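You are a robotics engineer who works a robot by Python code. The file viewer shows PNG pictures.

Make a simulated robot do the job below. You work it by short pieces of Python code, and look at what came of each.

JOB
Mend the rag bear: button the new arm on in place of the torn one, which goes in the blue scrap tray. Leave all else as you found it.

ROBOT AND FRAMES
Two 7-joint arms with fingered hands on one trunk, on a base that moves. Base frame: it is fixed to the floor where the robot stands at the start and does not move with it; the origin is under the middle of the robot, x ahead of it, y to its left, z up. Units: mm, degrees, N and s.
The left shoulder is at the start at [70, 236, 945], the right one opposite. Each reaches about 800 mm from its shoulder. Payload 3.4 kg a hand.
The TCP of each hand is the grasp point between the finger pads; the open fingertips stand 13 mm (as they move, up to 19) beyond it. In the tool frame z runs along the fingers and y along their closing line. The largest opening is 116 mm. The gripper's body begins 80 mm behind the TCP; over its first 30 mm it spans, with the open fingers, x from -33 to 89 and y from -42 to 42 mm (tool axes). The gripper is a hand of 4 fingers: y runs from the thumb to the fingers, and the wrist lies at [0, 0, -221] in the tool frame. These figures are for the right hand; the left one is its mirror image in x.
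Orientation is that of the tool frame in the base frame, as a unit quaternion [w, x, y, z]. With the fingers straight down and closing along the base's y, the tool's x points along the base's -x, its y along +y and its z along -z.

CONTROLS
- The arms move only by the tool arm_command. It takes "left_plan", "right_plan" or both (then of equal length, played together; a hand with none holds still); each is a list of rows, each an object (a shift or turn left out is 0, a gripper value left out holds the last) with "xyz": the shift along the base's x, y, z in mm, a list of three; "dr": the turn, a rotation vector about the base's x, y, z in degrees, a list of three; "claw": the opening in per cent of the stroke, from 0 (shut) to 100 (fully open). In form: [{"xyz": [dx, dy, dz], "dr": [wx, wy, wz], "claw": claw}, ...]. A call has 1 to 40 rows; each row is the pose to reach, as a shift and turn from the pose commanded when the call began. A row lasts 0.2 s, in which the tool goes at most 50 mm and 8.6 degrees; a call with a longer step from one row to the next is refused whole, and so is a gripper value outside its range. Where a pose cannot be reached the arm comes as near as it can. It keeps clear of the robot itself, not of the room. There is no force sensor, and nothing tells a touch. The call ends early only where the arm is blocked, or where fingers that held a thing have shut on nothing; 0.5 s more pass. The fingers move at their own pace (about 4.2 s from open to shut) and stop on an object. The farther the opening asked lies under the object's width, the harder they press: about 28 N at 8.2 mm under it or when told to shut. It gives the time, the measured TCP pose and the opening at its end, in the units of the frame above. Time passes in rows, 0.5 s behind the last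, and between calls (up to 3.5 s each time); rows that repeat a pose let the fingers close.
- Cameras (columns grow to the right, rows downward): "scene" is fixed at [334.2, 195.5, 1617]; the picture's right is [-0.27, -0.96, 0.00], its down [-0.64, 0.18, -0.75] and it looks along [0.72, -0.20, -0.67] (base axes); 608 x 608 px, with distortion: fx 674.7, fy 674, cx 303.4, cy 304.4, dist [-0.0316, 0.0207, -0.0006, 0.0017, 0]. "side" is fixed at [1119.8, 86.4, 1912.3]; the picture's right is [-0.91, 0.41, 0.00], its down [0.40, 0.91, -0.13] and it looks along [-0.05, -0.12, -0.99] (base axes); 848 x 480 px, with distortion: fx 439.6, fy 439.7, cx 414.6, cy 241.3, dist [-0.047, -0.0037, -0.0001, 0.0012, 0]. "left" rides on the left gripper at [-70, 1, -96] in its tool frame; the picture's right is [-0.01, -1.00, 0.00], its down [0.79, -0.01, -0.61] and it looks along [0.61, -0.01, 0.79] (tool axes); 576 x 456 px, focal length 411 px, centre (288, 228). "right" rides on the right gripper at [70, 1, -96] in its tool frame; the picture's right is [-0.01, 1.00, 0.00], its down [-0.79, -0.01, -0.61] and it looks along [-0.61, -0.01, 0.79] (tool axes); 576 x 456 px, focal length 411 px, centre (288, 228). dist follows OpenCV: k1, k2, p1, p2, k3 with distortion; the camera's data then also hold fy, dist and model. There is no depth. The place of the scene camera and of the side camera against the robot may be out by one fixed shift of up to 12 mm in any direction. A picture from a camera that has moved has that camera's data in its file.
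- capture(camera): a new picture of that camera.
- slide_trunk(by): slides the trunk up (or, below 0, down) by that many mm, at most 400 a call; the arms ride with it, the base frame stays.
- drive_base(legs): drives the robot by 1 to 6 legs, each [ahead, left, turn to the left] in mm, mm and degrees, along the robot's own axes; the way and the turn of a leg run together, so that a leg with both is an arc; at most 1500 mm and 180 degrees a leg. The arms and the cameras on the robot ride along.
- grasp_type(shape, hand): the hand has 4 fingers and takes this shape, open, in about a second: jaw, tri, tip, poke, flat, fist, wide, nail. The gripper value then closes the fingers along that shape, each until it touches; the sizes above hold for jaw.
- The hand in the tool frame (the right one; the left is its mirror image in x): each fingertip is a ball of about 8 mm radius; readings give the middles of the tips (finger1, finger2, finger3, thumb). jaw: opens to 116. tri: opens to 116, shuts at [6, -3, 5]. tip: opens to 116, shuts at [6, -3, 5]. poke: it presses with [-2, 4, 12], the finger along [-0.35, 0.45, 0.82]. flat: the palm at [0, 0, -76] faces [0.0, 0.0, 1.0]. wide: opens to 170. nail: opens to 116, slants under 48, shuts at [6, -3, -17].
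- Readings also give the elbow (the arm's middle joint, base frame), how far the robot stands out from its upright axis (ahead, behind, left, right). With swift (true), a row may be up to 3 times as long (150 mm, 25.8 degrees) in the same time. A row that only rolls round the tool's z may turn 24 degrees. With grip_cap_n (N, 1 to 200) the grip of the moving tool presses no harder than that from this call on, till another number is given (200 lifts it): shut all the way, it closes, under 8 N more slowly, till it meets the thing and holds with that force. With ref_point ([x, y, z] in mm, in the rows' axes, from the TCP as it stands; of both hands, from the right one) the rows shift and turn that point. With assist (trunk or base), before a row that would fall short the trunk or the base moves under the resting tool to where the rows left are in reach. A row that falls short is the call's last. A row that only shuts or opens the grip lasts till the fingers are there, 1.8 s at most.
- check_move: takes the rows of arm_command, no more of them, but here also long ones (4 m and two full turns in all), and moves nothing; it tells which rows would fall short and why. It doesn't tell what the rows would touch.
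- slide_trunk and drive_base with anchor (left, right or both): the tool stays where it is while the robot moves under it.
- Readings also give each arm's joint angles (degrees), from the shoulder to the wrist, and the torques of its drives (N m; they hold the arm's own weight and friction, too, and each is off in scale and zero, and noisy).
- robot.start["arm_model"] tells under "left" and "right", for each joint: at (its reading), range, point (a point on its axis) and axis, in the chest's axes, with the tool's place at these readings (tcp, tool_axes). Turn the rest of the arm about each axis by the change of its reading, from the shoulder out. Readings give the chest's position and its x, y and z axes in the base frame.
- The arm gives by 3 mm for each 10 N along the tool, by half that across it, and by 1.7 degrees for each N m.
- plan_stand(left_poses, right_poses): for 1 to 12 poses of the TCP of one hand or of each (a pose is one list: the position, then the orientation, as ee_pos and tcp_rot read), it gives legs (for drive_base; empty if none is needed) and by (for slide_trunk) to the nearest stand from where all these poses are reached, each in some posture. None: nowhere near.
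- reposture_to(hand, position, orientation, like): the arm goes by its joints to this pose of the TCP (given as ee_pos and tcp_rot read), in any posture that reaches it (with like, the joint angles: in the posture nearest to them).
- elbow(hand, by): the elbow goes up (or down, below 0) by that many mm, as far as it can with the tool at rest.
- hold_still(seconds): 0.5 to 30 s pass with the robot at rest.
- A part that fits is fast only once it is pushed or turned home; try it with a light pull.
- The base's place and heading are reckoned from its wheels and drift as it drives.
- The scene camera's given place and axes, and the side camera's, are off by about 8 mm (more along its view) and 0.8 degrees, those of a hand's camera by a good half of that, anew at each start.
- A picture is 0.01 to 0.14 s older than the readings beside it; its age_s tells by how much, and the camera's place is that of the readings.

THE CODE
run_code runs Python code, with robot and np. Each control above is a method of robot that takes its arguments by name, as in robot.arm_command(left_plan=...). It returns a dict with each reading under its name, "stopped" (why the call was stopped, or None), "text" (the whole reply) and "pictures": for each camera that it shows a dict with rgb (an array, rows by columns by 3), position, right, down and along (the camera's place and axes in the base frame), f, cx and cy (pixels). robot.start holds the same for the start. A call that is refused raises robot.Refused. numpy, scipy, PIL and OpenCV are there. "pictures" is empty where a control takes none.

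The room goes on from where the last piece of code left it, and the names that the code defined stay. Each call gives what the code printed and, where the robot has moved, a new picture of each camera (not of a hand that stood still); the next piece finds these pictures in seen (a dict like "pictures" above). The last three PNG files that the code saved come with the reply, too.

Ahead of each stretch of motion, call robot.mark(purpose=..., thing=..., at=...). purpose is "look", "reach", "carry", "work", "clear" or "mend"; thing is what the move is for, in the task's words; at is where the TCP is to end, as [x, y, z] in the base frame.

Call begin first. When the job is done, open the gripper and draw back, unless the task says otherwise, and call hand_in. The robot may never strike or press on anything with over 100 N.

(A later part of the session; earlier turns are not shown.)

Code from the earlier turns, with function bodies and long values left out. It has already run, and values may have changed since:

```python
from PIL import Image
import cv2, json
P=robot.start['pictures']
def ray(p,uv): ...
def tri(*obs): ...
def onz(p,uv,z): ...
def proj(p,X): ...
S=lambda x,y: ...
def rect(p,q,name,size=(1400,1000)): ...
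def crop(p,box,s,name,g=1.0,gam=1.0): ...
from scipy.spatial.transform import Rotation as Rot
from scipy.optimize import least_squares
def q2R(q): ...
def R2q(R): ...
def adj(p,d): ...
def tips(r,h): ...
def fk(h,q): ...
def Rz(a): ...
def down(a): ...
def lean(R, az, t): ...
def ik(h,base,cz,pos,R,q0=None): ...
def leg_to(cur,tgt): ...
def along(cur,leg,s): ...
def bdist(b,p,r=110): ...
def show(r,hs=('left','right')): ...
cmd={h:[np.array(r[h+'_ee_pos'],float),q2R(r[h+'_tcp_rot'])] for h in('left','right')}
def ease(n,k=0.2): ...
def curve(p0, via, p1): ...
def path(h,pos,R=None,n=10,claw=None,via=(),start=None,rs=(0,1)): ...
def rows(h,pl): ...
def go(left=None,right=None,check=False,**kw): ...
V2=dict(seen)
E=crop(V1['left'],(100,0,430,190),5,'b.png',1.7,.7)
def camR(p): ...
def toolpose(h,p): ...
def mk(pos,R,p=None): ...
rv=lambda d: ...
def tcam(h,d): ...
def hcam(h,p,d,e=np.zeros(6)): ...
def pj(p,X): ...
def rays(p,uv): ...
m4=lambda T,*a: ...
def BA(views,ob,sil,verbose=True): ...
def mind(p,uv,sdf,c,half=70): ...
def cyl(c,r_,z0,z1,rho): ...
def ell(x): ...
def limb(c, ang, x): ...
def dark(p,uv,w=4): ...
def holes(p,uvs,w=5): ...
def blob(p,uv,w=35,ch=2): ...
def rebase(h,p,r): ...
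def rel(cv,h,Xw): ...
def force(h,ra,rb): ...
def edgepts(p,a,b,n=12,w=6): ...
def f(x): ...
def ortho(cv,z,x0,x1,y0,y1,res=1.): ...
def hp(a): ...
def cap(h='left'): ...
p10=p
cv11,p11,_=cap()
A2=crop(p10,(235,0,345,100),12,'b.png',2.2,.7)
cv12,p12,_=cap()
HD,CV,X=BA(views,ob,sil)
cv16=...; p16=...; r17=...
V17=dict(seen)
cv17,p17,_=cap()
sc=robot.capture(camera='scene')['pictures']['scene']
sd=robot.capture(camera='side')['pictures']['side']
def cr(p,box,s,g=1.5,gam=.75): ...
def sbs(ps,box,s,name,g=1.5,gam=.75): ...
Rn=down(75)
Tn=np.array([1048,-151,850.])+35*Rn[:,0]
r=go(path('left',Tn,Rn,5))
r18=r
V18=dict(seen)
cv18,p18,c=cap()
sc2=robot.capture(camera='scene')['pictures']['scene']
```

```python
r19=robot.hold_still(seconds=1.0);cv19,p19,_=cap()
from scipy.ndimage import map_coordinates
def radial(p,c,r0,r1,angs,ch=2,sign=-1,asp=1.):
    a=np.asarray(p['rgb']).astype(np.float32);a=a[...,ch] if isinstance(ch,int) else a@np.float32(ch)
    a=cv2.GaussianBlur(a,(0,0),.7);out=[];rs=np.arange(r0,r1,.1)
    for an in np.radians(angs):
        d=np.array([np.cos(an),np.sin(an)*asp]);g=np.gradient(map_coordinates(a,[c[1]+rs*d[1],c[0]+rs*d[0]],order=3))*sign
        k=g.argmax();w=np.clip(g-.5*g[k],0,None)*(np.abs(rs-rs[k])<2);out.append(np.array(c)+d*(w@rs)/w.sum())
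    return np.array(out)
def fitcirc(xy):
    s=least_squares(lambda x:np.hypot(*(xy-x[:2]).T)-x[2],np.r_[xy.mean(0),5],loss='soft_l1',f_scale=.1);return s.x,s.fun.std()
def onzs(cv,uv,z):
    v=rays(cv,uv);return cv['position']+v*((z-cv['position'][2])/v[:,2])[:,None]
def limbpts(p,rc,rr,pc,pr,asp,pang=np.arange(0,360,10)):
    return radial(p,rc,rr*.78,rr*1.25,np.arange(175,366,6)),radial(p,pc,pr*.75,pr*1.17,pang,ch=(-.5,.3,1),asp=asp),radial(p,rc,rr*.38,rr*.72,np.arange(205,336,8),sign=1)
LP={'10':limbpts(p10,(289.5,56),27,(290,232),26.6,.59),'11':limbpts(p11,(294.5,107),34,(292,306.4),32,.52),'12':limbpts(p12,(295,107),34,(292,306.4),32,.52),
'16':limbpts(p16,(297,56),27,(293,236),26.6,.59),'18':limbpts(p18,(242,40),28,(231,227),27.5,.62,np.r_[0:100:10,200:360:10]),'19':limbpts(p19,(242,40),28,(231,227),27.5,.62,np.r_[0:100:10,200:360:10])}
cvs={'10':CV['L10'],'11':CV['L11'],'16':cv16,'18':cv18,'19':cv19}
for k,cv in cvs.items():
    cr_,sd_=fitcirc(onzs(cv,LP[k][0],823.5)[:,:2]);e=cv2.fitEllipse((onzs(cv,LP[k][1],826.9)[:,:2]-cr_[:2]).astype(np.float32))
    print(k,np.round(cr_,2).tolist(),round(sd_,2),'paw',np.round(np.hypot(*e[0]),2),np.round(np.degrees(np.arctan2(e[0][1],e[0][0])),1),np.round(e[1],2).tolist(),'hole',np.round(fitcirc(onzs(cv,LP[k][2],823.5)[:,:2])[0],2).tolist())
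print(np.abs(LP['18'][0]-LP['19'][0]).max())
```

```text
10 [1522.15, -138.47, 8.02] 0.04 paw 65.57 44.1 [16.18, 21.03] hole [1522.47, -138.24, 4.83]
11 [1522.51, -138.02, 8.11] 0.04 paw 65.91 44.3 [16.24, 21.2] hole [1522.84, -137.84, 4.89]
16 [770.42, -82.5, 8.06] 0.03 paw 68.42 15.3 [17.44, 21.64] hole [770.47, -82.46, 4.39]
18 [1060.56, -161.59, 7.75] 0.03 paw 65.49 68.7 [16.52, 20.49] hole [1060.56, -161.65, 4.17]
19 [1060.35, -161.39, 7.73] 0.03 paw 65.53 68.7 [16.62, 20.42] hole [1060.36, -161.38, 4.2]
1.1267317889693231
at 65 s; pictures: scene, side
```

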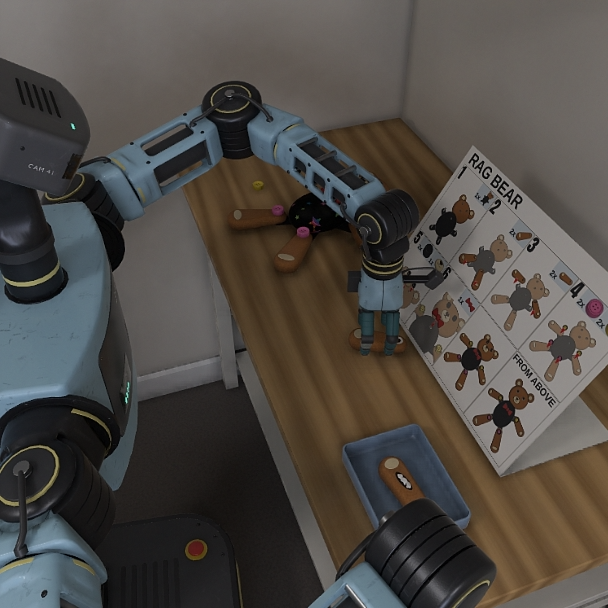

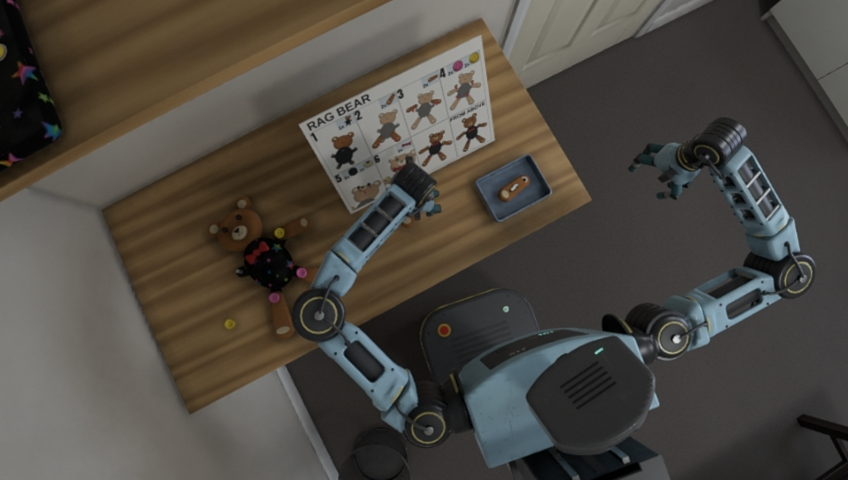

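```python
TC=tcam('left',HD['left'])
def onplane(cv,uv,p0,n):
    v=rays(cv,uv);return cv['position']+v*(((p0-cv['position'])@n)/(v@n))[:,None]
# limb frame: origin ring centre, x to paw, z down (as the tool's)
def limbres(cv,pts_,o,R,M):
    a=(onplane(cv,pts_[0],o,R[:,2])-o)@R;r1_=np.hypot(a[:,0],a[:,1])-M[0]
    Rp=R@rv([0,2.7,0]);pc=o+R@[M[1],0,-3.4];b=(onplane(cv,pts_[1],pc,Rp[:,2])-pc)@Rp
    return np.r_[r1_/.04,(np.hypot(b[:,0]/M[2],b[:,1]/M[3])-1)*9/.09]
z11=toolpose('left',p11)[0][2]-823.5
s=least_squares(lambda x:limbres(TC,LP['11'],np.array([x[0],x[1],z11-.4]),Rz(x[2]),x[3:]),[-34,0,0,8,65,8,10.5]);LMod=s.x[3:];print(np.round(s.x,2).tolist(),z11,s.fun.std())
def limbpose(pts_,R0=np.eye(3),roll=0.3):
    s=least_squares(lambda x:np.r_[limbres(TC,pts_,x[:3],rv(x[3:])@R0,LMod),x[3]/roll],[-34,0,10,0,0,0.],loss='soft_l1');print('limb in tool',np.round(s.x,2).tolist(),round(s.fun.std(),2));return s.x[:3],rv(s.x[3:])@R0
for k in LP: print(k);o_,R_=limbpose(LP[k])
t,R=toolpose('left',p19);oN=t+R@o_;RN=R@R_;print(oN,np.round(RN,3).tolist(),np.degrees(np.arctan2(RN[1,0],RN[0,0])),np.degrees(np.arcsin(RN[2,0])))
```

```text
[-34.32, 0.57, -0.22, 8.06, 65.83, 7.74, 10.57] -4.631227106785332 0.9427886583243565
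10
limb in tool [-35.43, 1.94, 33.5, -0.19, 0.61, -0.91] 0.92
11
limb in tool [-34.31, 0.57, -5.02, 0.43, -0.0, -0.23] 0.88
12
limb in tool [-34.37, 0.28, -5.3, 0.26, -0.19, -0.07] 0.9
16
limb in tool [-35.12, -0.38, 33.85, 0.06, 3.48, 0.02] 0.94
18
limb in tool [-66.69, 8.49, -44.38, -0.62, -27.43, 8.36] 34.54
19
limb in tool [-66.54, 8.52, -43.72, -1.03, -27.05, 8.33] 33.69
[1047.4 -184.   893.9] [[0.361, 0.923, -0.134], [0.815, -0.381, -0.437], [-0.454, 0.049, -0.89]] 66.12712552799071 -27.00062117866234
at 65 s; pictures: none, as the robot has not moved
```

```python
def limbpose(pts_,x0=(-34,0,-5,0,0,0.),roll=0.3):
    f=lambda x:np.r_[limbres(TC,pts_,x[:3],rv(x[3:]),LMod),x[3]/roll]
    s=least_squares(f,least_squares(f,x0).x,loss='soft_l1');print('limb in tool',np.round(s.x,2).tolist(),round(s.fun.std(),2));return s.x[:3],rv(s.x[3:])
for k,p in(('18',p18),('19',p19)):
    o_,R_=limbpose(LP[k],(-40,15,32,0,2,6))
    t,R=toolpose('left',p);oN=t+R@o_;RN=R@R_;print(t,oN,np.degrees(np.arctan2(RN[1,0],RN[0,0])),np.degrees(np.arcsin(RN[2,0])))
```

```text
limb in tool [-40.21, 16.04, 31.74, -0.21, 3.13, 6.44] 0.94
[1056.2 -117.5  850. ] [1061.4 -160.5  818.2] 68.90875901240243 3.0081578856087274
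limb in tool [-39.86, 16.1, 32.14, -0.31, 3.33, 6.45] 1.02
[1055.9 -117.6  850.1] [1061.3 -160.2  818. ] 68.87671924019762 3.2129533853527747
at 65 s; pictures: none, as the robot has not moved
```

```python
print('sign edge',onz(cv19,(0,31),801),onz(cv19,(66,0),801))
cmd['left'][0]=(toolpose('left',p18)[0]+toolpose('left',p19)[0]+np.array(r18['left_ee_pos']))/3
Rn=lean(down(68.7),248.7,3.1);Tn=np.array([1061.35,-160.3,818.1])+Rn@[34.3,-0.2,4.2];print(Tn)
robot.mark(purpose='reach',thing='new arm',at=Tn.round(1).tolist())
top=np.r_[Tn[:2],851.]
pL=path('left',Tn,Rn,7,via=[top,top],rs=(0,.5));print(np.array([p[0] for p in pL]))
r=go(pL);r20=r
cv20,p20,_=cap();crop(p20,(130,0,460,350),2,'a.png',1.6,.7)
o_,R_=limbpose(limbpts(p20,(295,107),34,(293,306),32,.52))
if np.abs(o_-[-34.3,0,-4.2]).max()<3:
    r=go([(Tn,Rn,22)]);r21=r
```

```text
sign edge [1140.7 -179.6  801. ] [1114.3 -182.3  801. ]
[1073.7 -128.1  815.8]
[[1060.6 -119.9  850.3]
 [1067.4 -124.2  849.9]
 [1072.2 -127.2  844.7]
 [1073.4 -127.9  836.8]
 [1073.6 -128.1  828.7]
 [1073.7 -128.1  820.7]
 [1073.7 -128.1  815.8]]
t 67.0 stopped None base [972.1, 381.7, -93.8] chest [972.3, 377.7, 1053.7]
left [1071.7, -128.1, 816.0] [-0.015, 0.823, 0.567, 0.024] w 48.8 
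  q [101.4, 31.5, -107.9, 88.6, -78.0, 81.2, -53.1] 
  tau [12.56, -0.46, 4.16, -1.62, -0.08, -0.12, 0.17] 
  tips [[-19.1, 31.8, 4.1], [18.8, 32.4, 5.4], [18.7, -33.4, 3.8], [-18.6, -32.1, 4.0]]
left err [-2.   0.   0.2] [0.08, -0.19, 0.43]
right err [0.3 0.  0.1] [0.0, 0.0, 0.0]
limb in tool [-33.32, 0.77, -4.74, -0.04, -0.19, 0.22] 1.0
t 68.6 stopped None base [972.1, 381.7, -93.8] chest [972.3, 377.7, 1053.7]
left [1071.7, -128.0, 815.8] [-0.015, 0.823, 0.567, 0.024] w 30.5 
  q [101.4, 31.5, -107.9, 88.6, -78.0, 81.1, -53.0] 
  tau [12.96, -0.07, 4.35, -2.13, 0.01, -0.01, 0.11] 
  tips [[-19.2, 21.5, 4.7], [19.2, 21.6, 3.4], [19.6, -22.5, 4.2], [-18.6, -19.2, 2.3]]
left err [-2.   0.1  0. ] [0.08, -0.19, 0.43]
right err [0.4 0.  0.1] [0.0, 0.0, 0.0]
at 69 s; pictures: scene, left, side, a.png
```

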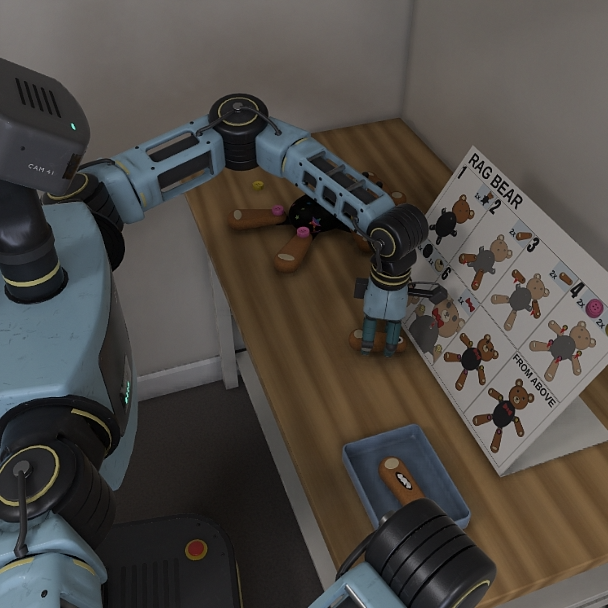

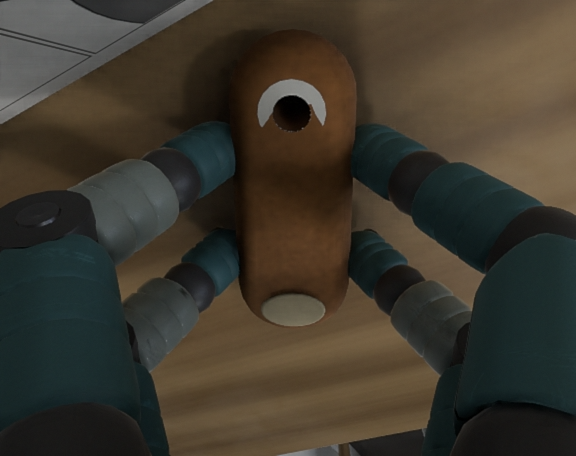

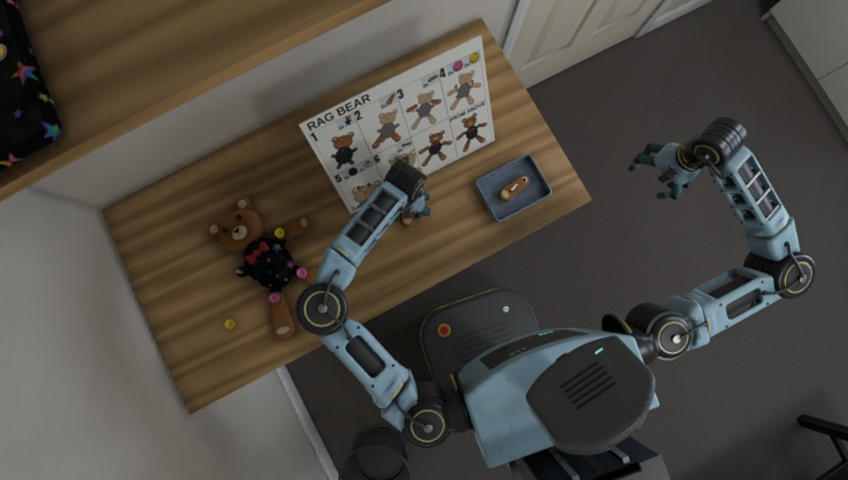

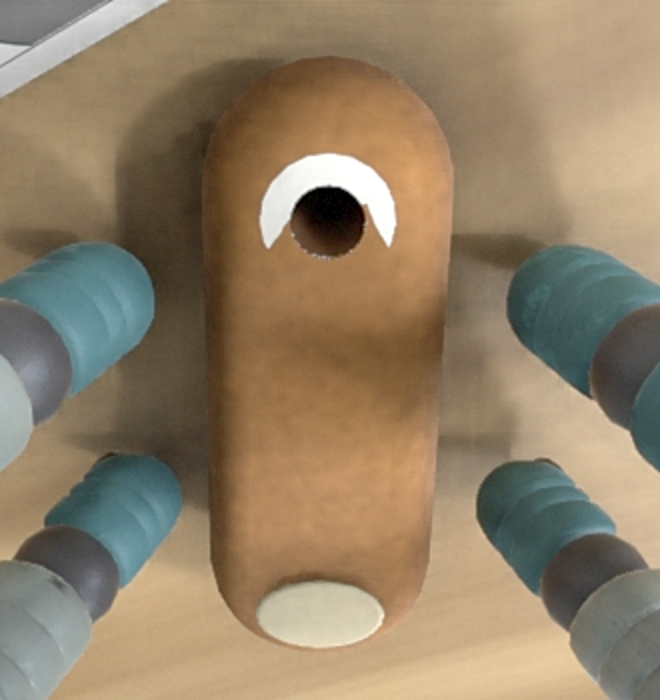

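```python
sd2=robot.capture(camera='side')['pictures']['side'];sbs([sd,sd2],(195,185,355,345),4,'a.png')
d=np.abs(np.asarray(sd['rgb'],float)-sd2['rgb'])[200:330,200:285].mean(2);print('diff',cv2.blur(d,(3,3)).max())
cv21,p21,_=cap();rebase('left',p21,r21)
Ra=down(43.5);post=np.array([1522.3,-138.3,827.8])
Tv=np.r_[post[:2],860.]+Ra@[40,-27,0];lp=cmd['left'][0];print(Tv)
pL=[(lp+[0,0,8],Rn,None),(lp+[0,1,24],Rn,None)]
pL+=path('left',Tv,Ra,18,via=[lp+[0,20,100],np.array([1300,-80,915.]),Tv+[0,0,70]],start=pL[-1][:2])
print(np.array([p[0] for p in pL]))
go(pL+[(np.r_[post[:2],816]+Ra@[33,0,0],Ra,None)],check=True)
if cv2.blur(d,(3,3)).max()<25:
    robot.mark(purpose='carry',thing='new arm onto the shoulder post',at=[1546.5,-115.5,818.5])
    r=go(pL);r22=r
```

```text
diff 19.22222222222222
[1532.7  -91.2  860. ]
[[1072.3 -127.5  824.4]
 [1072.3 -126.5  840.4]
 [1074.5 -123.4  852. ]
 [1086.9 -118.   868.1]
 [1112.  -112.1  882.3]
 [1141.8 -107.2  892. ]
 [1172.6 -103.3  898.6]
 [1203.8 -100.1  903.4]
 [1235.3  -97.4  906.9]
 [1266.8  -95.2  909.3]
 [1298.5  -93.4  910.9]
 [1330.2  -92.   911.6]
 [1361.9  -91.   911.5]
 [1393.6  -90.2  910.5]
 [1425.2  -89.8  908.2]
 [1456.7  -89.7  904.3]
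 [1487.7  -90.   897.6]
 [1515.   -90.6  886.5]
 [1529.9  -91.1  871.8]
 [1532.7  -91.2  860. ]]
left max step 52.09606511052445 1.5891641744197302
every row is in reach
left fingertips at the last pose, as now bent (base frame): [[1549.0, -146.0, 811.0], [1576.0, -119.0, 811.0], [1546.0, -88.0, 811.0], [1520.0, -115.0, 813.0]]
t 74.1 stopped None base [972.1, 381.7, -93.8] chest [973.2, 378.4, 1054.9]
left [1534.6, -93.1, 862.0] [-0.002, 0.928, 0.373, -0.001] w 30.8 
  q [110.5, 79.6, -110.0, 68.2, -86.7, 91.7, -144.5] 
  tau [7.64, -4.81, 4.07, -1.01, 0.03, -0.02, 0.14] 
  tips [[-18.6, 22.4, 4.6], [19.2, 21.6, 3.4], [19.1, -23.7, 3.3], [-18.8, -21.6, 3.7]]
left err [ 1.9 -1.9  2. ] [0.17, 0.19, 0.29]
right err [ 3.  -0.1 -0.2] [-0.13, 0.09, -0.0]
at 74 s; pictures: scene, left, side, a.png
```

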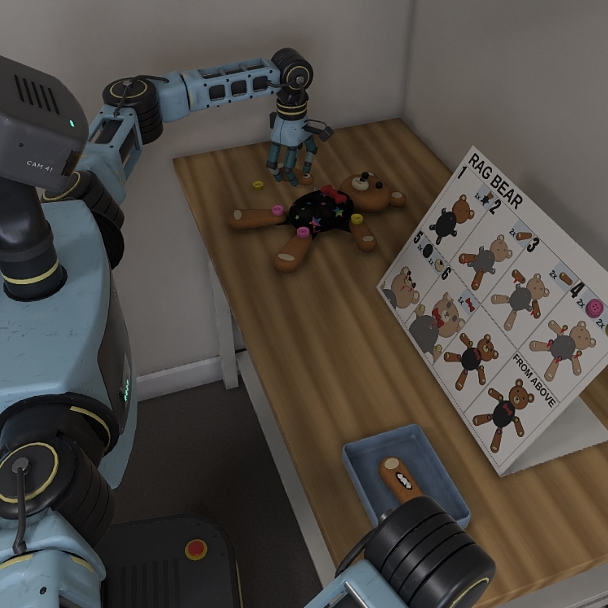

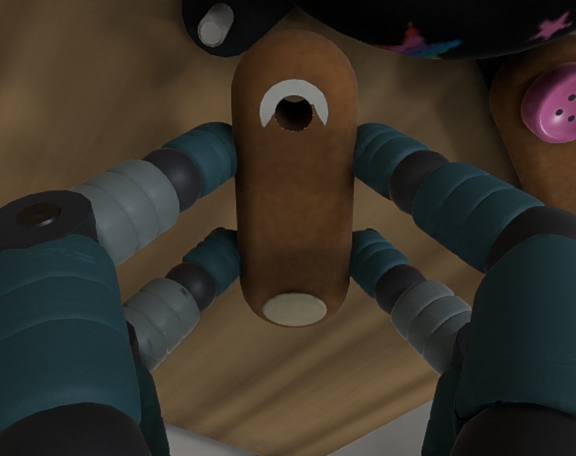

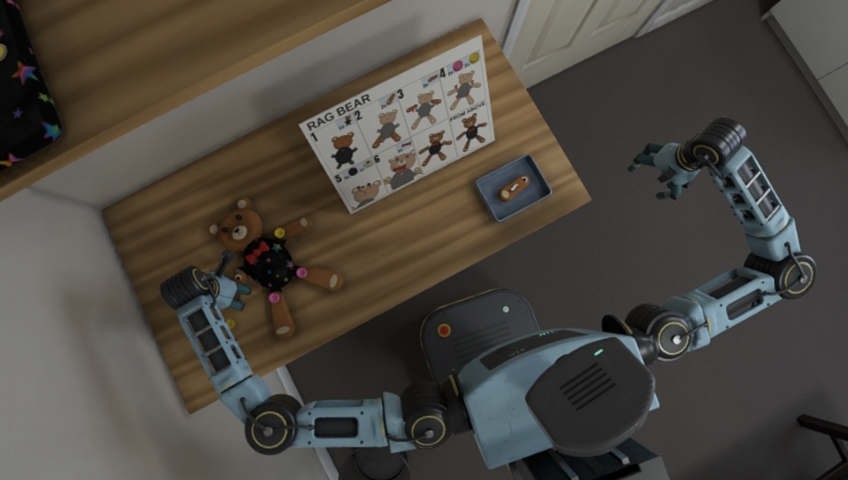

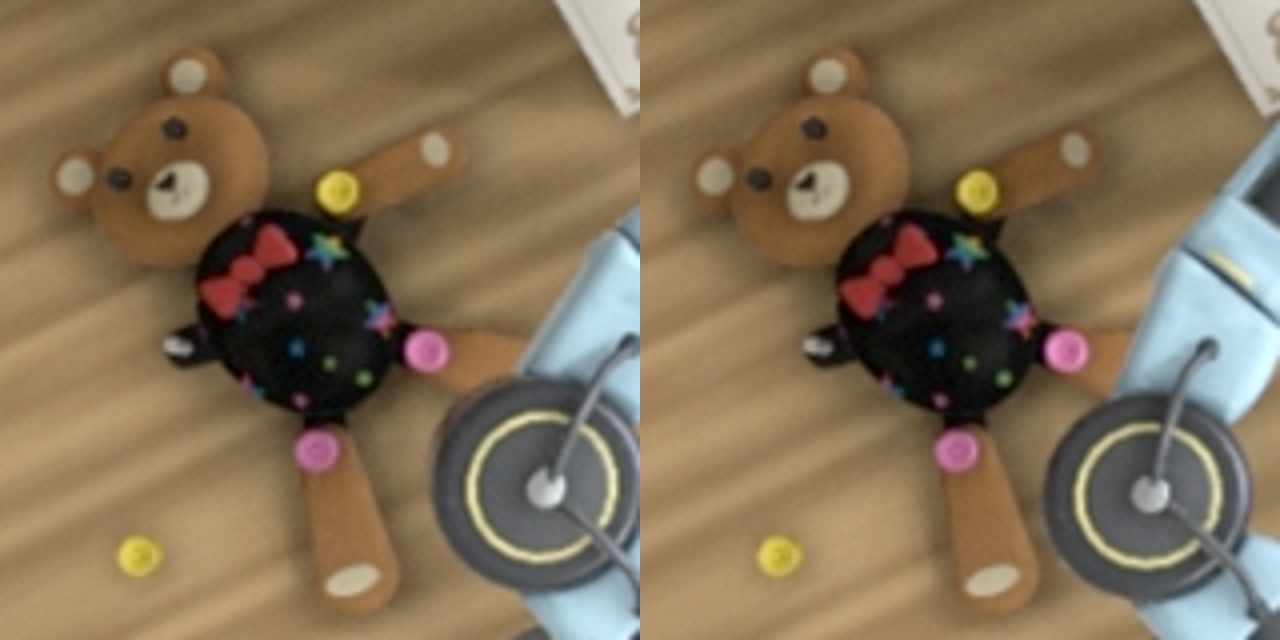

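```python
V22=dict(seen);cv22,p22,_=cap();print(toolpose('left',p22)[0],toolpose('left',V22['left'])[0])
A=crop(p22,(170,0,290,80),12,'a.png',2,.7)
B=crop(p22,(360,0,576,150),7,'b.png',2,.7)
oL,RL=limbpose(limbpts(p22,(294,113),34,(294,309),32,.52))
def posttop(p,c,r_): return radial(p,c,r_*.7,r_*1.15,np.arange(0,360,10))
for nm,cv,p,c,r_ in(('10',CV['L10'],p10,A2(646,738),10.4),('11',CV['L11'],p11,(293.9,113),13.2),('22',cv22,p22,(209.5,33.5),10.3)):
    pt=posttop(p,c,r_);print(nm,np.round(fitcirc(onzs(cv,pt,827.8)[:,:2])[0],2).tolist(),fitcirc(onzs(cv,pt,827.8)[:,:2])[1],pt.mean(0))
```

```text
[1533.8  -93.   859.6] [1533.8  -93.   859.6]
limb in tool [-33.21, 0.79, -5.91, 0.41, -0.51, -1.17] 0.89
10 [1522.45, -138.25, 3.11] 0.10796135055455523 [288.5  61.2]
11 [1522.55, -138.29, 3.12] 0.12290747077671539 [293.8 113.3]
22 [1520.76, -140.29, 3.06] 0.22726829465158388 [209.6  33.4]
at 74 s; pictures: a.png, b.png
```

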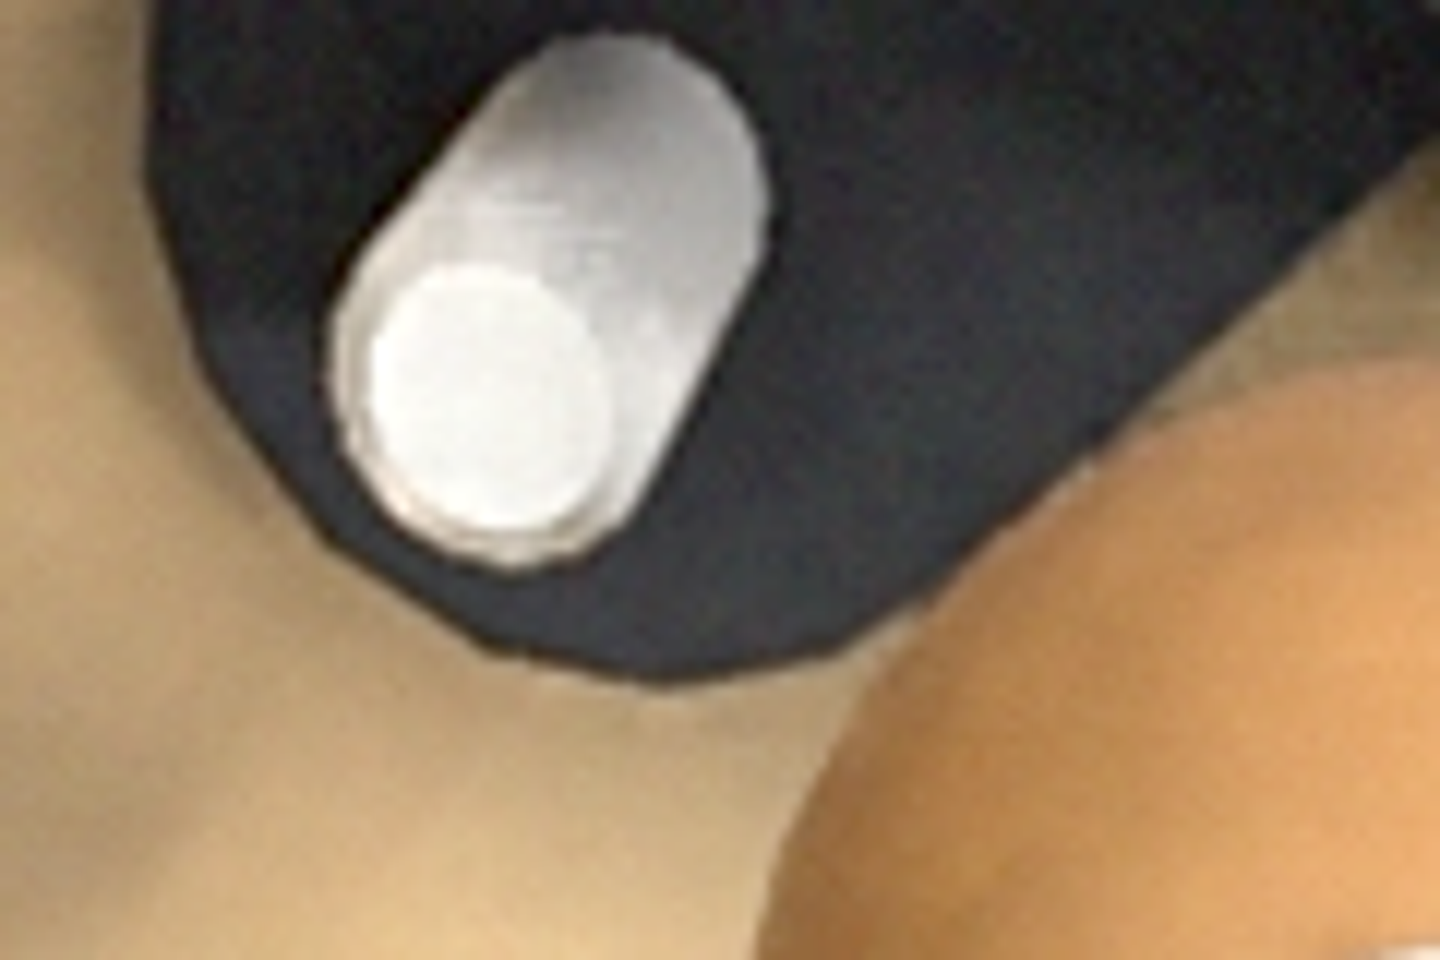

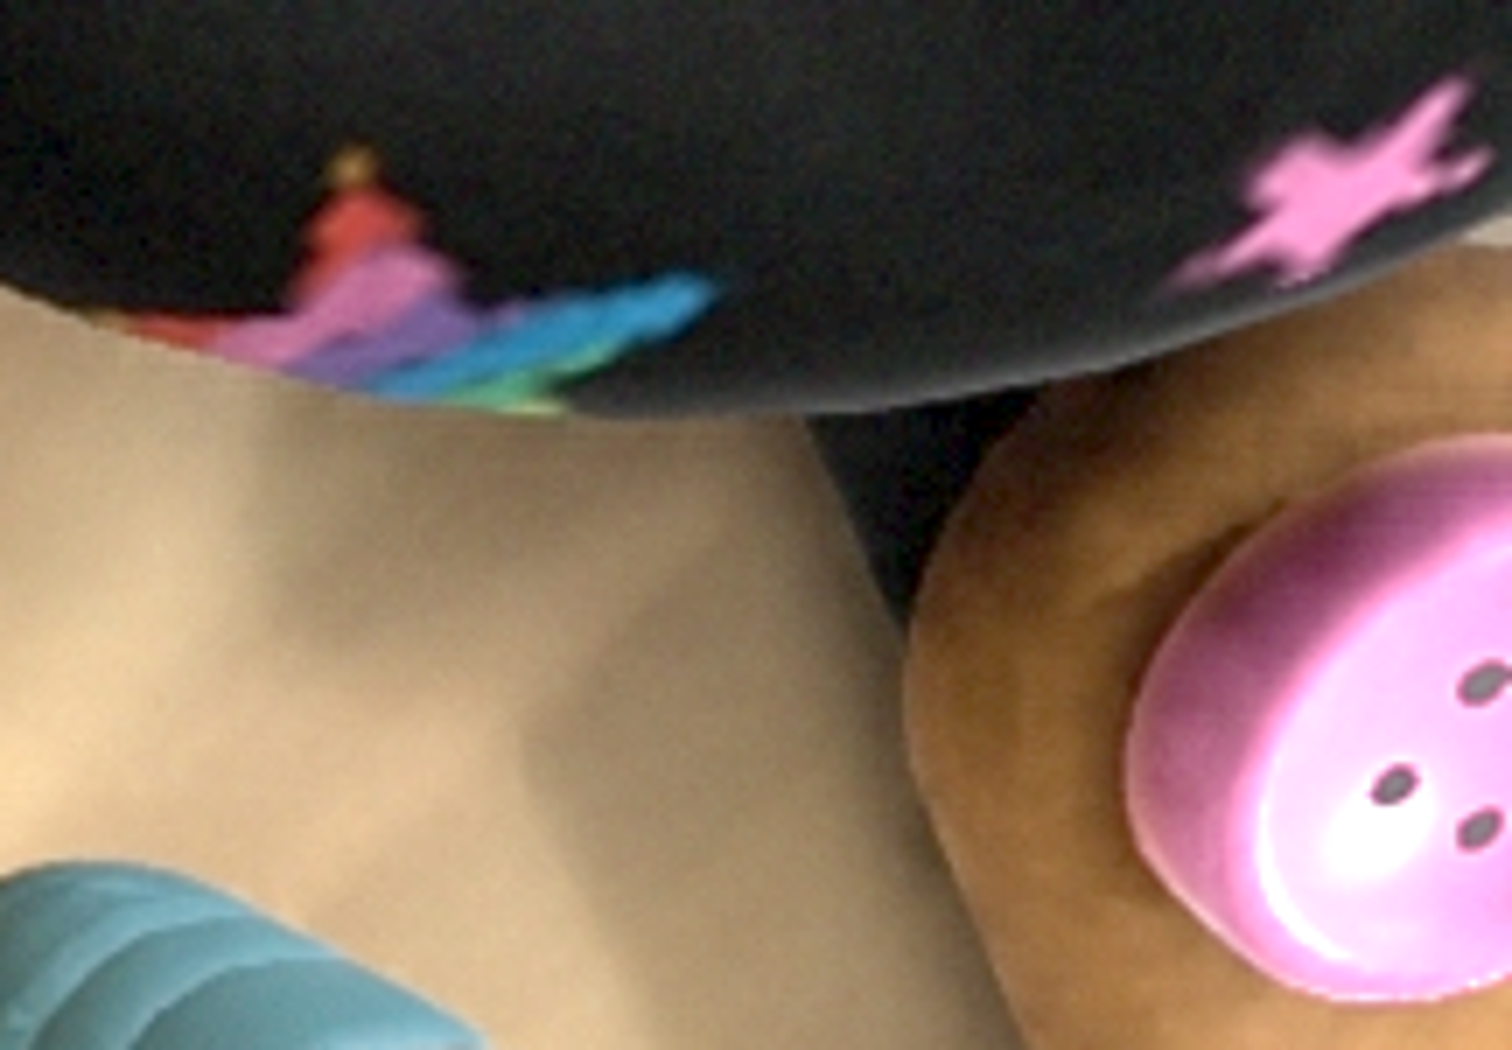

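```python
uvp=A(491,395);uvk=np.mean([B(1484,683),B(1479,829)],0);uvo=B(352,165)
for dz in(-1,0,1):
    a=onz(cv22,uvp,827.8+dz);b_=onz(cv22,uvk,832.4+dz);print(dz,a,b_,np.linalg.norm((a-b_)[:2]),np.degrees(np.arctan2(*(b_-a)[1::-1])))
print(np.linalg.norm((X['btn']-X['pinkFar'])[:2]),np.degrees(np.arctan2(*(X['pinkFar']-X['btn'])[1::-1])))
post=onz(cv22,uvp,827.8)
t22,R22=toolpose('left',p22)
print('tool tilt',np.degrees(Rot.from_matrix(R22@Ra.T).as_rotvec()))
hole_t=np.array([-33.1,.8,-5.5])+np.array([-.08,0,18.5])
d=post+[0,0,5]-(t22+R22@hole_t);print('shift',d)
cmd['left'][0]=t22.copy();Tp=t22+d
robot.mark(purpose='carry',thing='new arm onto the shoulder post',at=[float(Tp[0]),float(Tp[1]),818.3])
r=go(path('left',Tp,Ra,6,via=[Tp+[0,0,10]]));r23=r
```

```text
-1 [1520.8 -140.3  826.8] [1456.8  -44.3  831.4] 115.33268040096371 123.69700517575295
0 [1520.5 -140.3  827.8] [1457.   -45.1  832.4] 114.42932620871461 123.7014815744042
1 [1520.2 -140.4  828.8] [1457.2  -45.9  833.4] 113.52597272605429 123.70602921264602
114.82593127276314 124.8218778169819
tool tilt [0.2 0.2 0.4]
shift [ 10.1 -23.7 -13.8]
t 75.9 stopped None base [972.1, 381.7, -93.8] chest [973.2, 378.4, 1054.9]
left [1542.9, -114.8, 846.1] [-0.002, 0.928, 0.373, -0.001] w 30.8 
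  q [105.9, 73.2, -110.4, 58.1, -83.4, 88.2, -148.5] 
  tau [8.19, -3.47, 3.65, -1.38, 0.13, -0.09, 0.09] 
  tips [[-18.6, 22.4, 4.6], [19.2, 21.6, 3.4], [19.1, -23.7, 3.3], [-18.8, -21.6, 3.7]]
left err [-1.   2.   0.3] [0.17, 0.19, 0.29]
right err [ 2.9  0.  -0.2] [-0.13, 0.09, -0.0]
at 76 s; pictures: scene, left, side
```

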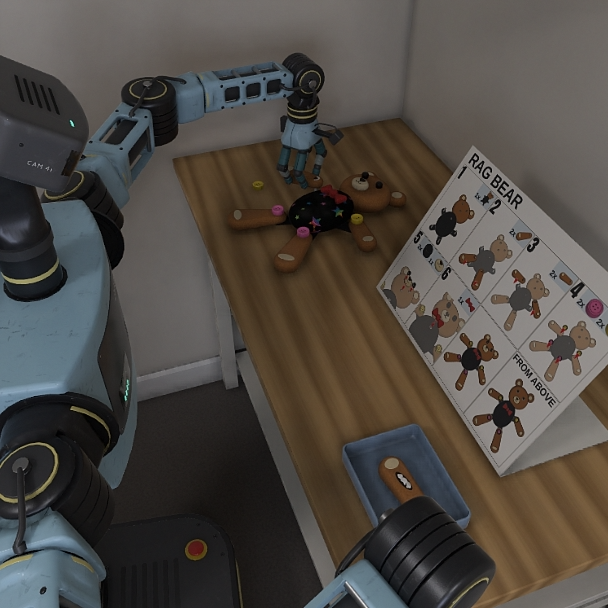

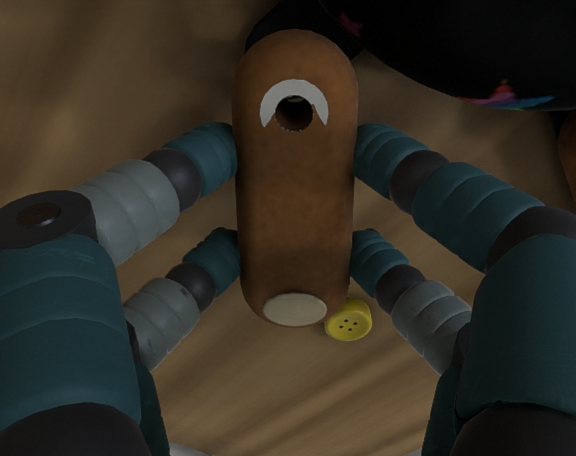

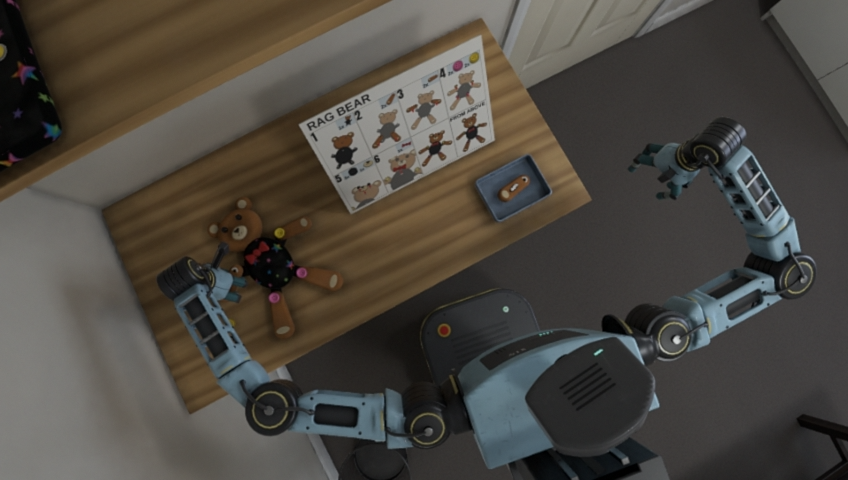

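```python
cv23,p23,_=cap();t23,R23=toolpose('left',p23);print(t23,Tp)
def cen(p,uv,w,wts,frac=.45):
    a=cv2.GaussianBlur(np.asarray(p['rgb']).astype(np.float32)@np.float32(wts),(0,0),1.);iu,iv=int(uv[0]),int(uv[1])
    yy,xx=np.mgrid[max(0,iv-w):iv+w+1,iu-w:iu+w+1];s_=a[yy,xx];lo=np.percentile(s_,20);wt=np.clip(s_-lo-frac*(s_.max()-lo),0,None);return ((wt*xx).sum()/wt.sum(),(wt*yy).sum()/wt.sum())
pk={k:cen(p,uv,w,(1,-1,0)) for k,p,uv,w in(('11',p11,(381,41),20),('23',p23,(351,23),14))}
og={k:cen(p,uv,5,(0,1,-1)) for k,p,uv in(('10',p10,(498,53)),('12',p12,(506,61)),('22',p22,(410,23)),('23',p23,(505,83)),('2',V2['left'],(404,94)))}
print(pk,og)
print('orange',tri((CV['L10'],og['10']),(CV['L12'],og['12'])),tri((cv22,og['22']),(cv23,og['23'])),tri((CV['L2'],og['2']),(CV['L1'],E(675,133))))
for z in(836,838,840): print(z,onz(CV['L10'],og['10'],z)-[1522.45,-138.25,0],onz(cv22,og['22'],z)-post*[1,1,0],onz(cv23,og['23'],z)-post*[1,1,0])
for z in(822,826,830): print(z,onz(CV['L11'],pk['11'],z)-[1522.55,-138.29,0],onz(cv23,pk['23'],z)-post*[1,1,0])
oL,RL=limbpose(limbpts(p23,(294,113),34,(294,309),32,.52))
print('hole bottom',t23+R23@(oL+RL@[0,0,18.5]),'post',post)
ims=[np.clip((ortho(cv,804.5,post[0]-35,post[0]+25,post[1]-30,post[1]+30,.1)/255.)**.6*2.2*255,0,255).astype(np.uint8) for cv in(cv22,cv23)]
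Image.fromarray(np.hstack(ims+[np.dstack([ims[0][...,0],ims[1][...,0],ims[1][...,0]])])).save('a.png')
b2=onz(cv23,holes(p23,[(346,320),(355,323),(341,326),(350,329)],3),X['btn2'][2]);print('btn2',b2)
```

```text
[1543.2 -115.4  844.5] [1543.9 -116.8  845.8]
{'11': (np.float64(379.0083407512195), np.float64(41.07218432690451)), '23': (np.float64(349.80798849508636), np.float64(24.64013579031041))} {'10': (np.float64(495.83809100674944), np.float64(52.820493073633266)), '12': (np.float64(502.37226951607784), np.float64(61.52260972050092)), '22': (np.float64(409.85857741426616), np.float64(23.72795011363658)), '23': (np.float64(503.72528542817724), np.float64(81.1774107457032)), '2': (np.float64(404.1366880724536), np.float64(94.16737127336643))}
orange (array([1480.1,  -99.5,  835.3]), [0.4069459165015386, 0.40694591650175077]) (array([1479.4, -103.9,  839.1]), [0.7518347859598996, 0.7518347859601087]) (array([1477.1, -102.4,  842.1]), [0.22104468287299717, 0.22104468287262816])
836 [-42.6  38.2 836. ] [-41.9  37.3 836. ] [-40.7  38.6 836. ]
838 [-42.3  37.1 838. ] [-41.8  36.6 838. ] [-40.5  37.4 838. ]
840 [-42.   36.1 840. ] [-41.7  35.9 840. ] [-40.2  36.2 840. ]
822 [-23.1   3.3 822. ] [-21.    3.2 822. ]
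826 [-23.2   2.1 826. ] [-21.2   2.2 826. ]
830 [-23.3   0.8 830. ] [-21.4   1.2 830. ]
limb in tool [-33.18, 0.75, -5.81, 0.34, -0.43, -1.17] 0.79
hole bottom [1519.6 -138.9  831.7] post [1520.5 -140.3  827.8]
[[345.67, 320.37], [354.82, 323.17], [340.64, 326.48], [349.68, 329.19]]
btn2 [1590.7  -29.6  810.2]
at 76 s; pictures: a.png
```

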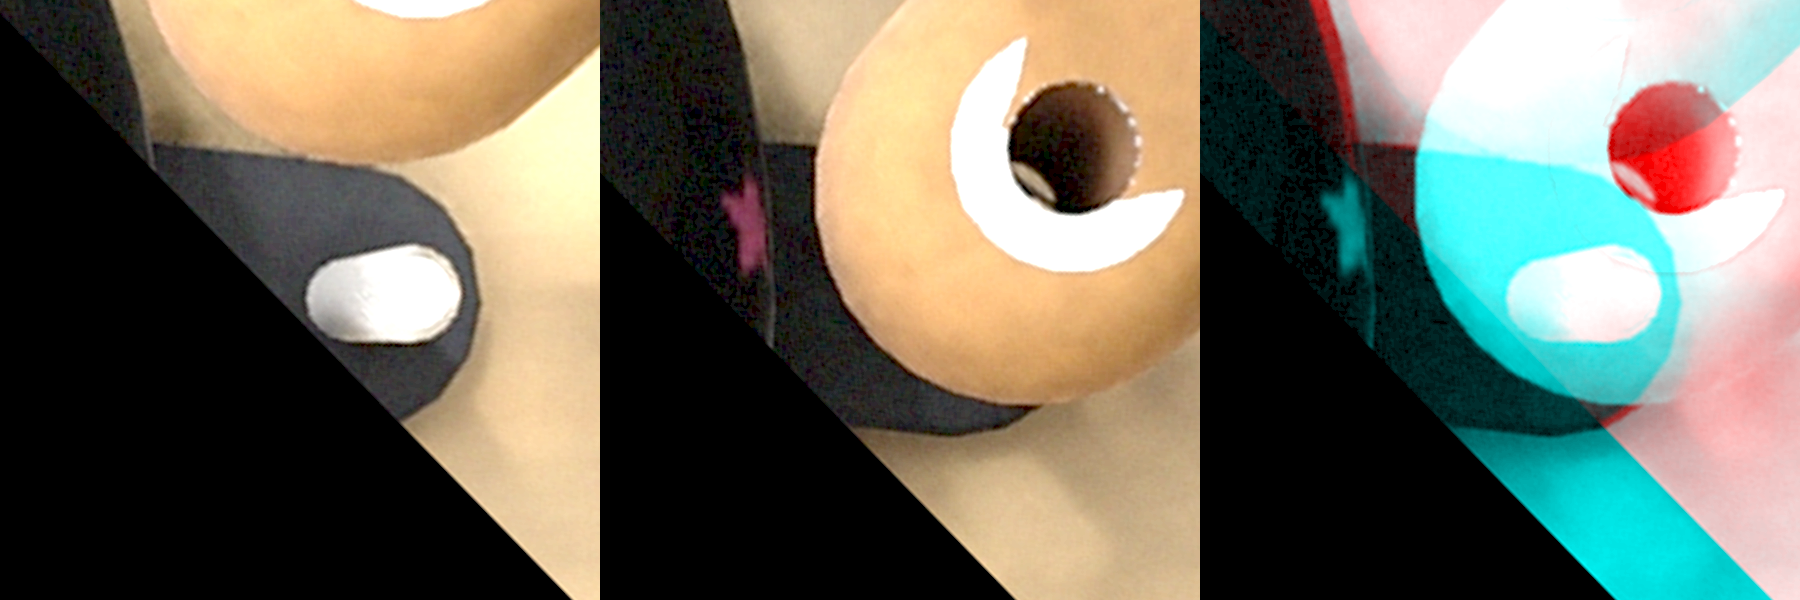

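```python
acc=np.mean([np.asarray(cap()[1]['rgb'],float) for _ in range(4)],0);pa=dict(p23);pa['rgb']=acc
def overlay(p,cv,box,s,circles,name,g=2.2,gam=.6):
    im=cr(p,box,s,g,gam).copy()
    for c,r_,col in circles:
        an=np.radians(np.arange(0,360,6));uv=pj(cv,np.array(c)+r_*np.c_[np.cos(an),np.sin(an),0*an])
        for u,v in uv: cv2.circle(im,(int(round((u-box[0]+.5)*s-.5)),int(round((v-box[1]+.5)*s-.5))),2,col,-1)
    Image.fromarray(im).save(name)
pA=np.array([1522.1,-139.9,827.8]);hb=t23+R23@(oL+RL@[0,0,18.5])
overlay(pa,cv23,(268,72,320,136),18,[(pA,3.1,(255,0,0)),(pA-[0,0,1.2],4.1,(255,0,0)),(post,3.1,(0,120,255)),(hb,4.3,(0,255,0))],'a.png')
```

```text
at 76 s; pictures: a.png
```

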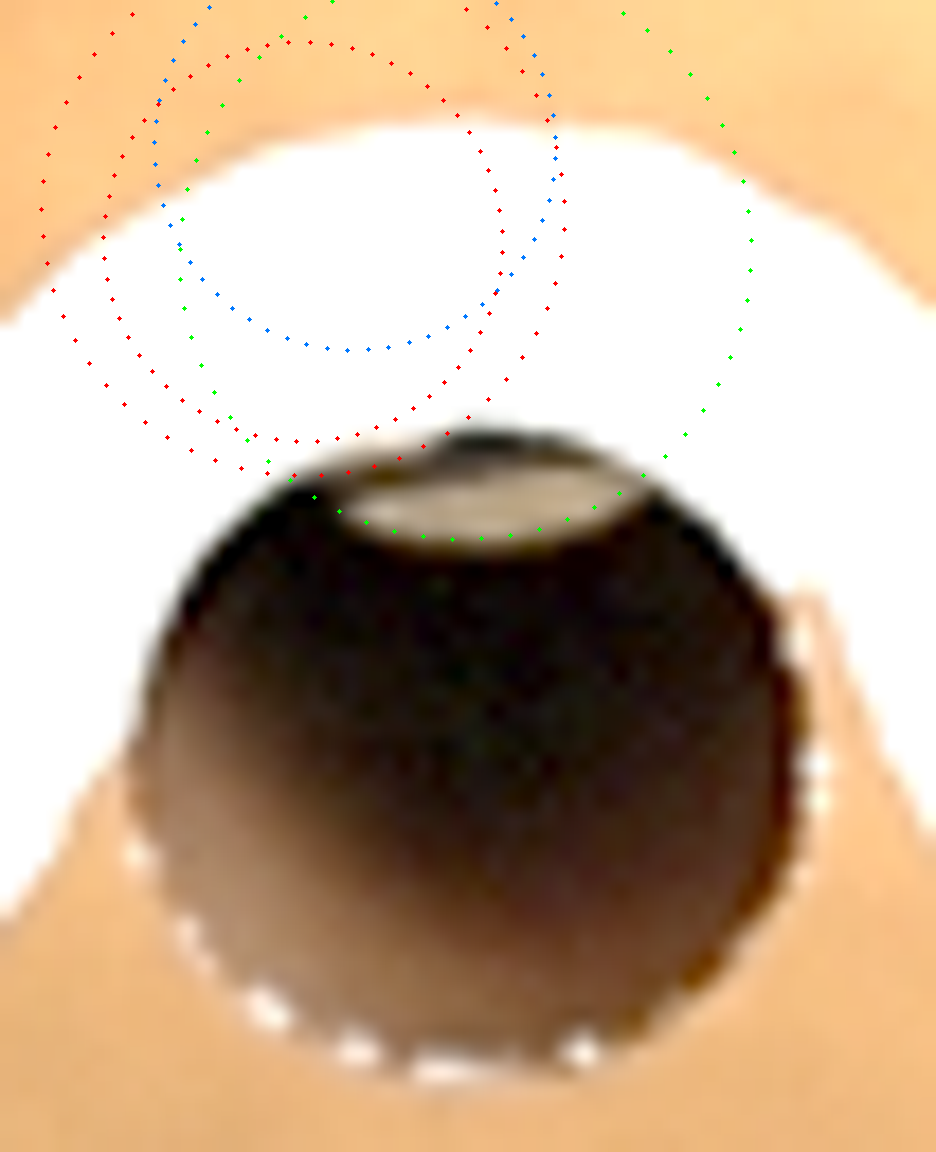

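```python
pinkRel=np.array([-22.9,2.0,826]);orRel=np.array([-42.0,37.0,838])
def post_from_marks(cv,p,guess):
    a=onz(cv,cen(p,pj(cv,guess*[1,1,0]+pinkRel),16,(1,-1,0)),826)-pinkRel;b=onz(cv,cen(p,pj(cv,a*[1,1,0]+orRel),5,(0,1,-1)),838)-orRel
    print('post by marks',a,b);return np.r_[((a+b)/2)[:2],827.8]
post_from_marks(cv23,p23,pA)
Tp2=cmd['left'][0]+[2.4,-1.0,-1.8]
r=go([(Tp2,Ra,None)]*2);r24=r
cv24,p24,_=cap();t24,R24=toolpose('left',p24);pB=post_from_marks(cv24,p24,pA)
oL,RL=limbpose(limbpts(p24,(294,113),34,(294,309),32,.52));hb=t24+R24@(oL+RL@[0,0,18.5]);print(t24,'hole',hb,'post-hole',pB-hb)
overlay(p24,cv24,(268,72,320,136),14,[(pB,3.1,(255,0,0)),(pB-[0,0,1.2],4.1,(255,0,0)),(hb,4.3,(0,255,0))],'a.png')
```

```text
post by marks [1522.2 -140.2    0. ] [1522.  -139.9    0. ]
t 76.5 stopped None base [972.1, 381.7, -93.8] chest [973.3, 378.2, 1054.9]
left [1545.1, -117.2, 843.2] [-0.003, 0.928, 0.373, -0.001] w 30.8 
  q [105.5, 72.8, -110.4, 57.1, -83.1, 87.9, -149.2] 
  tau [8.86, -3.78, 3.89, -1.63, 0.04, -0.12, 0.12] 
  tips [[-18.6, 22.4, 4.6], [19.2, 21.6, 3.4], [19.1, -23.7, 3.3], [-18.8, -21.6, 3.7]]
left err [-1.2  0.6 -0.8] [0.28, 0.23, 0.29]
right err [ 3.  -0.1 -0.2] [-0.13, 0.09, -0.0]
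post by marks [1521.5 -140.4    0. ] [1521.3 -140.3    0. ]
limb in tool [-33.19, 0.75, -5.83, 0.34, -0.44, -1.17] 0.82
[1545.2 -116.3  842.8] hole [1521.6 -139.8  830.1] post-hole [-0.3 -0.5 -2.3]
at 77 s; pictures: scene, side, a.png
```

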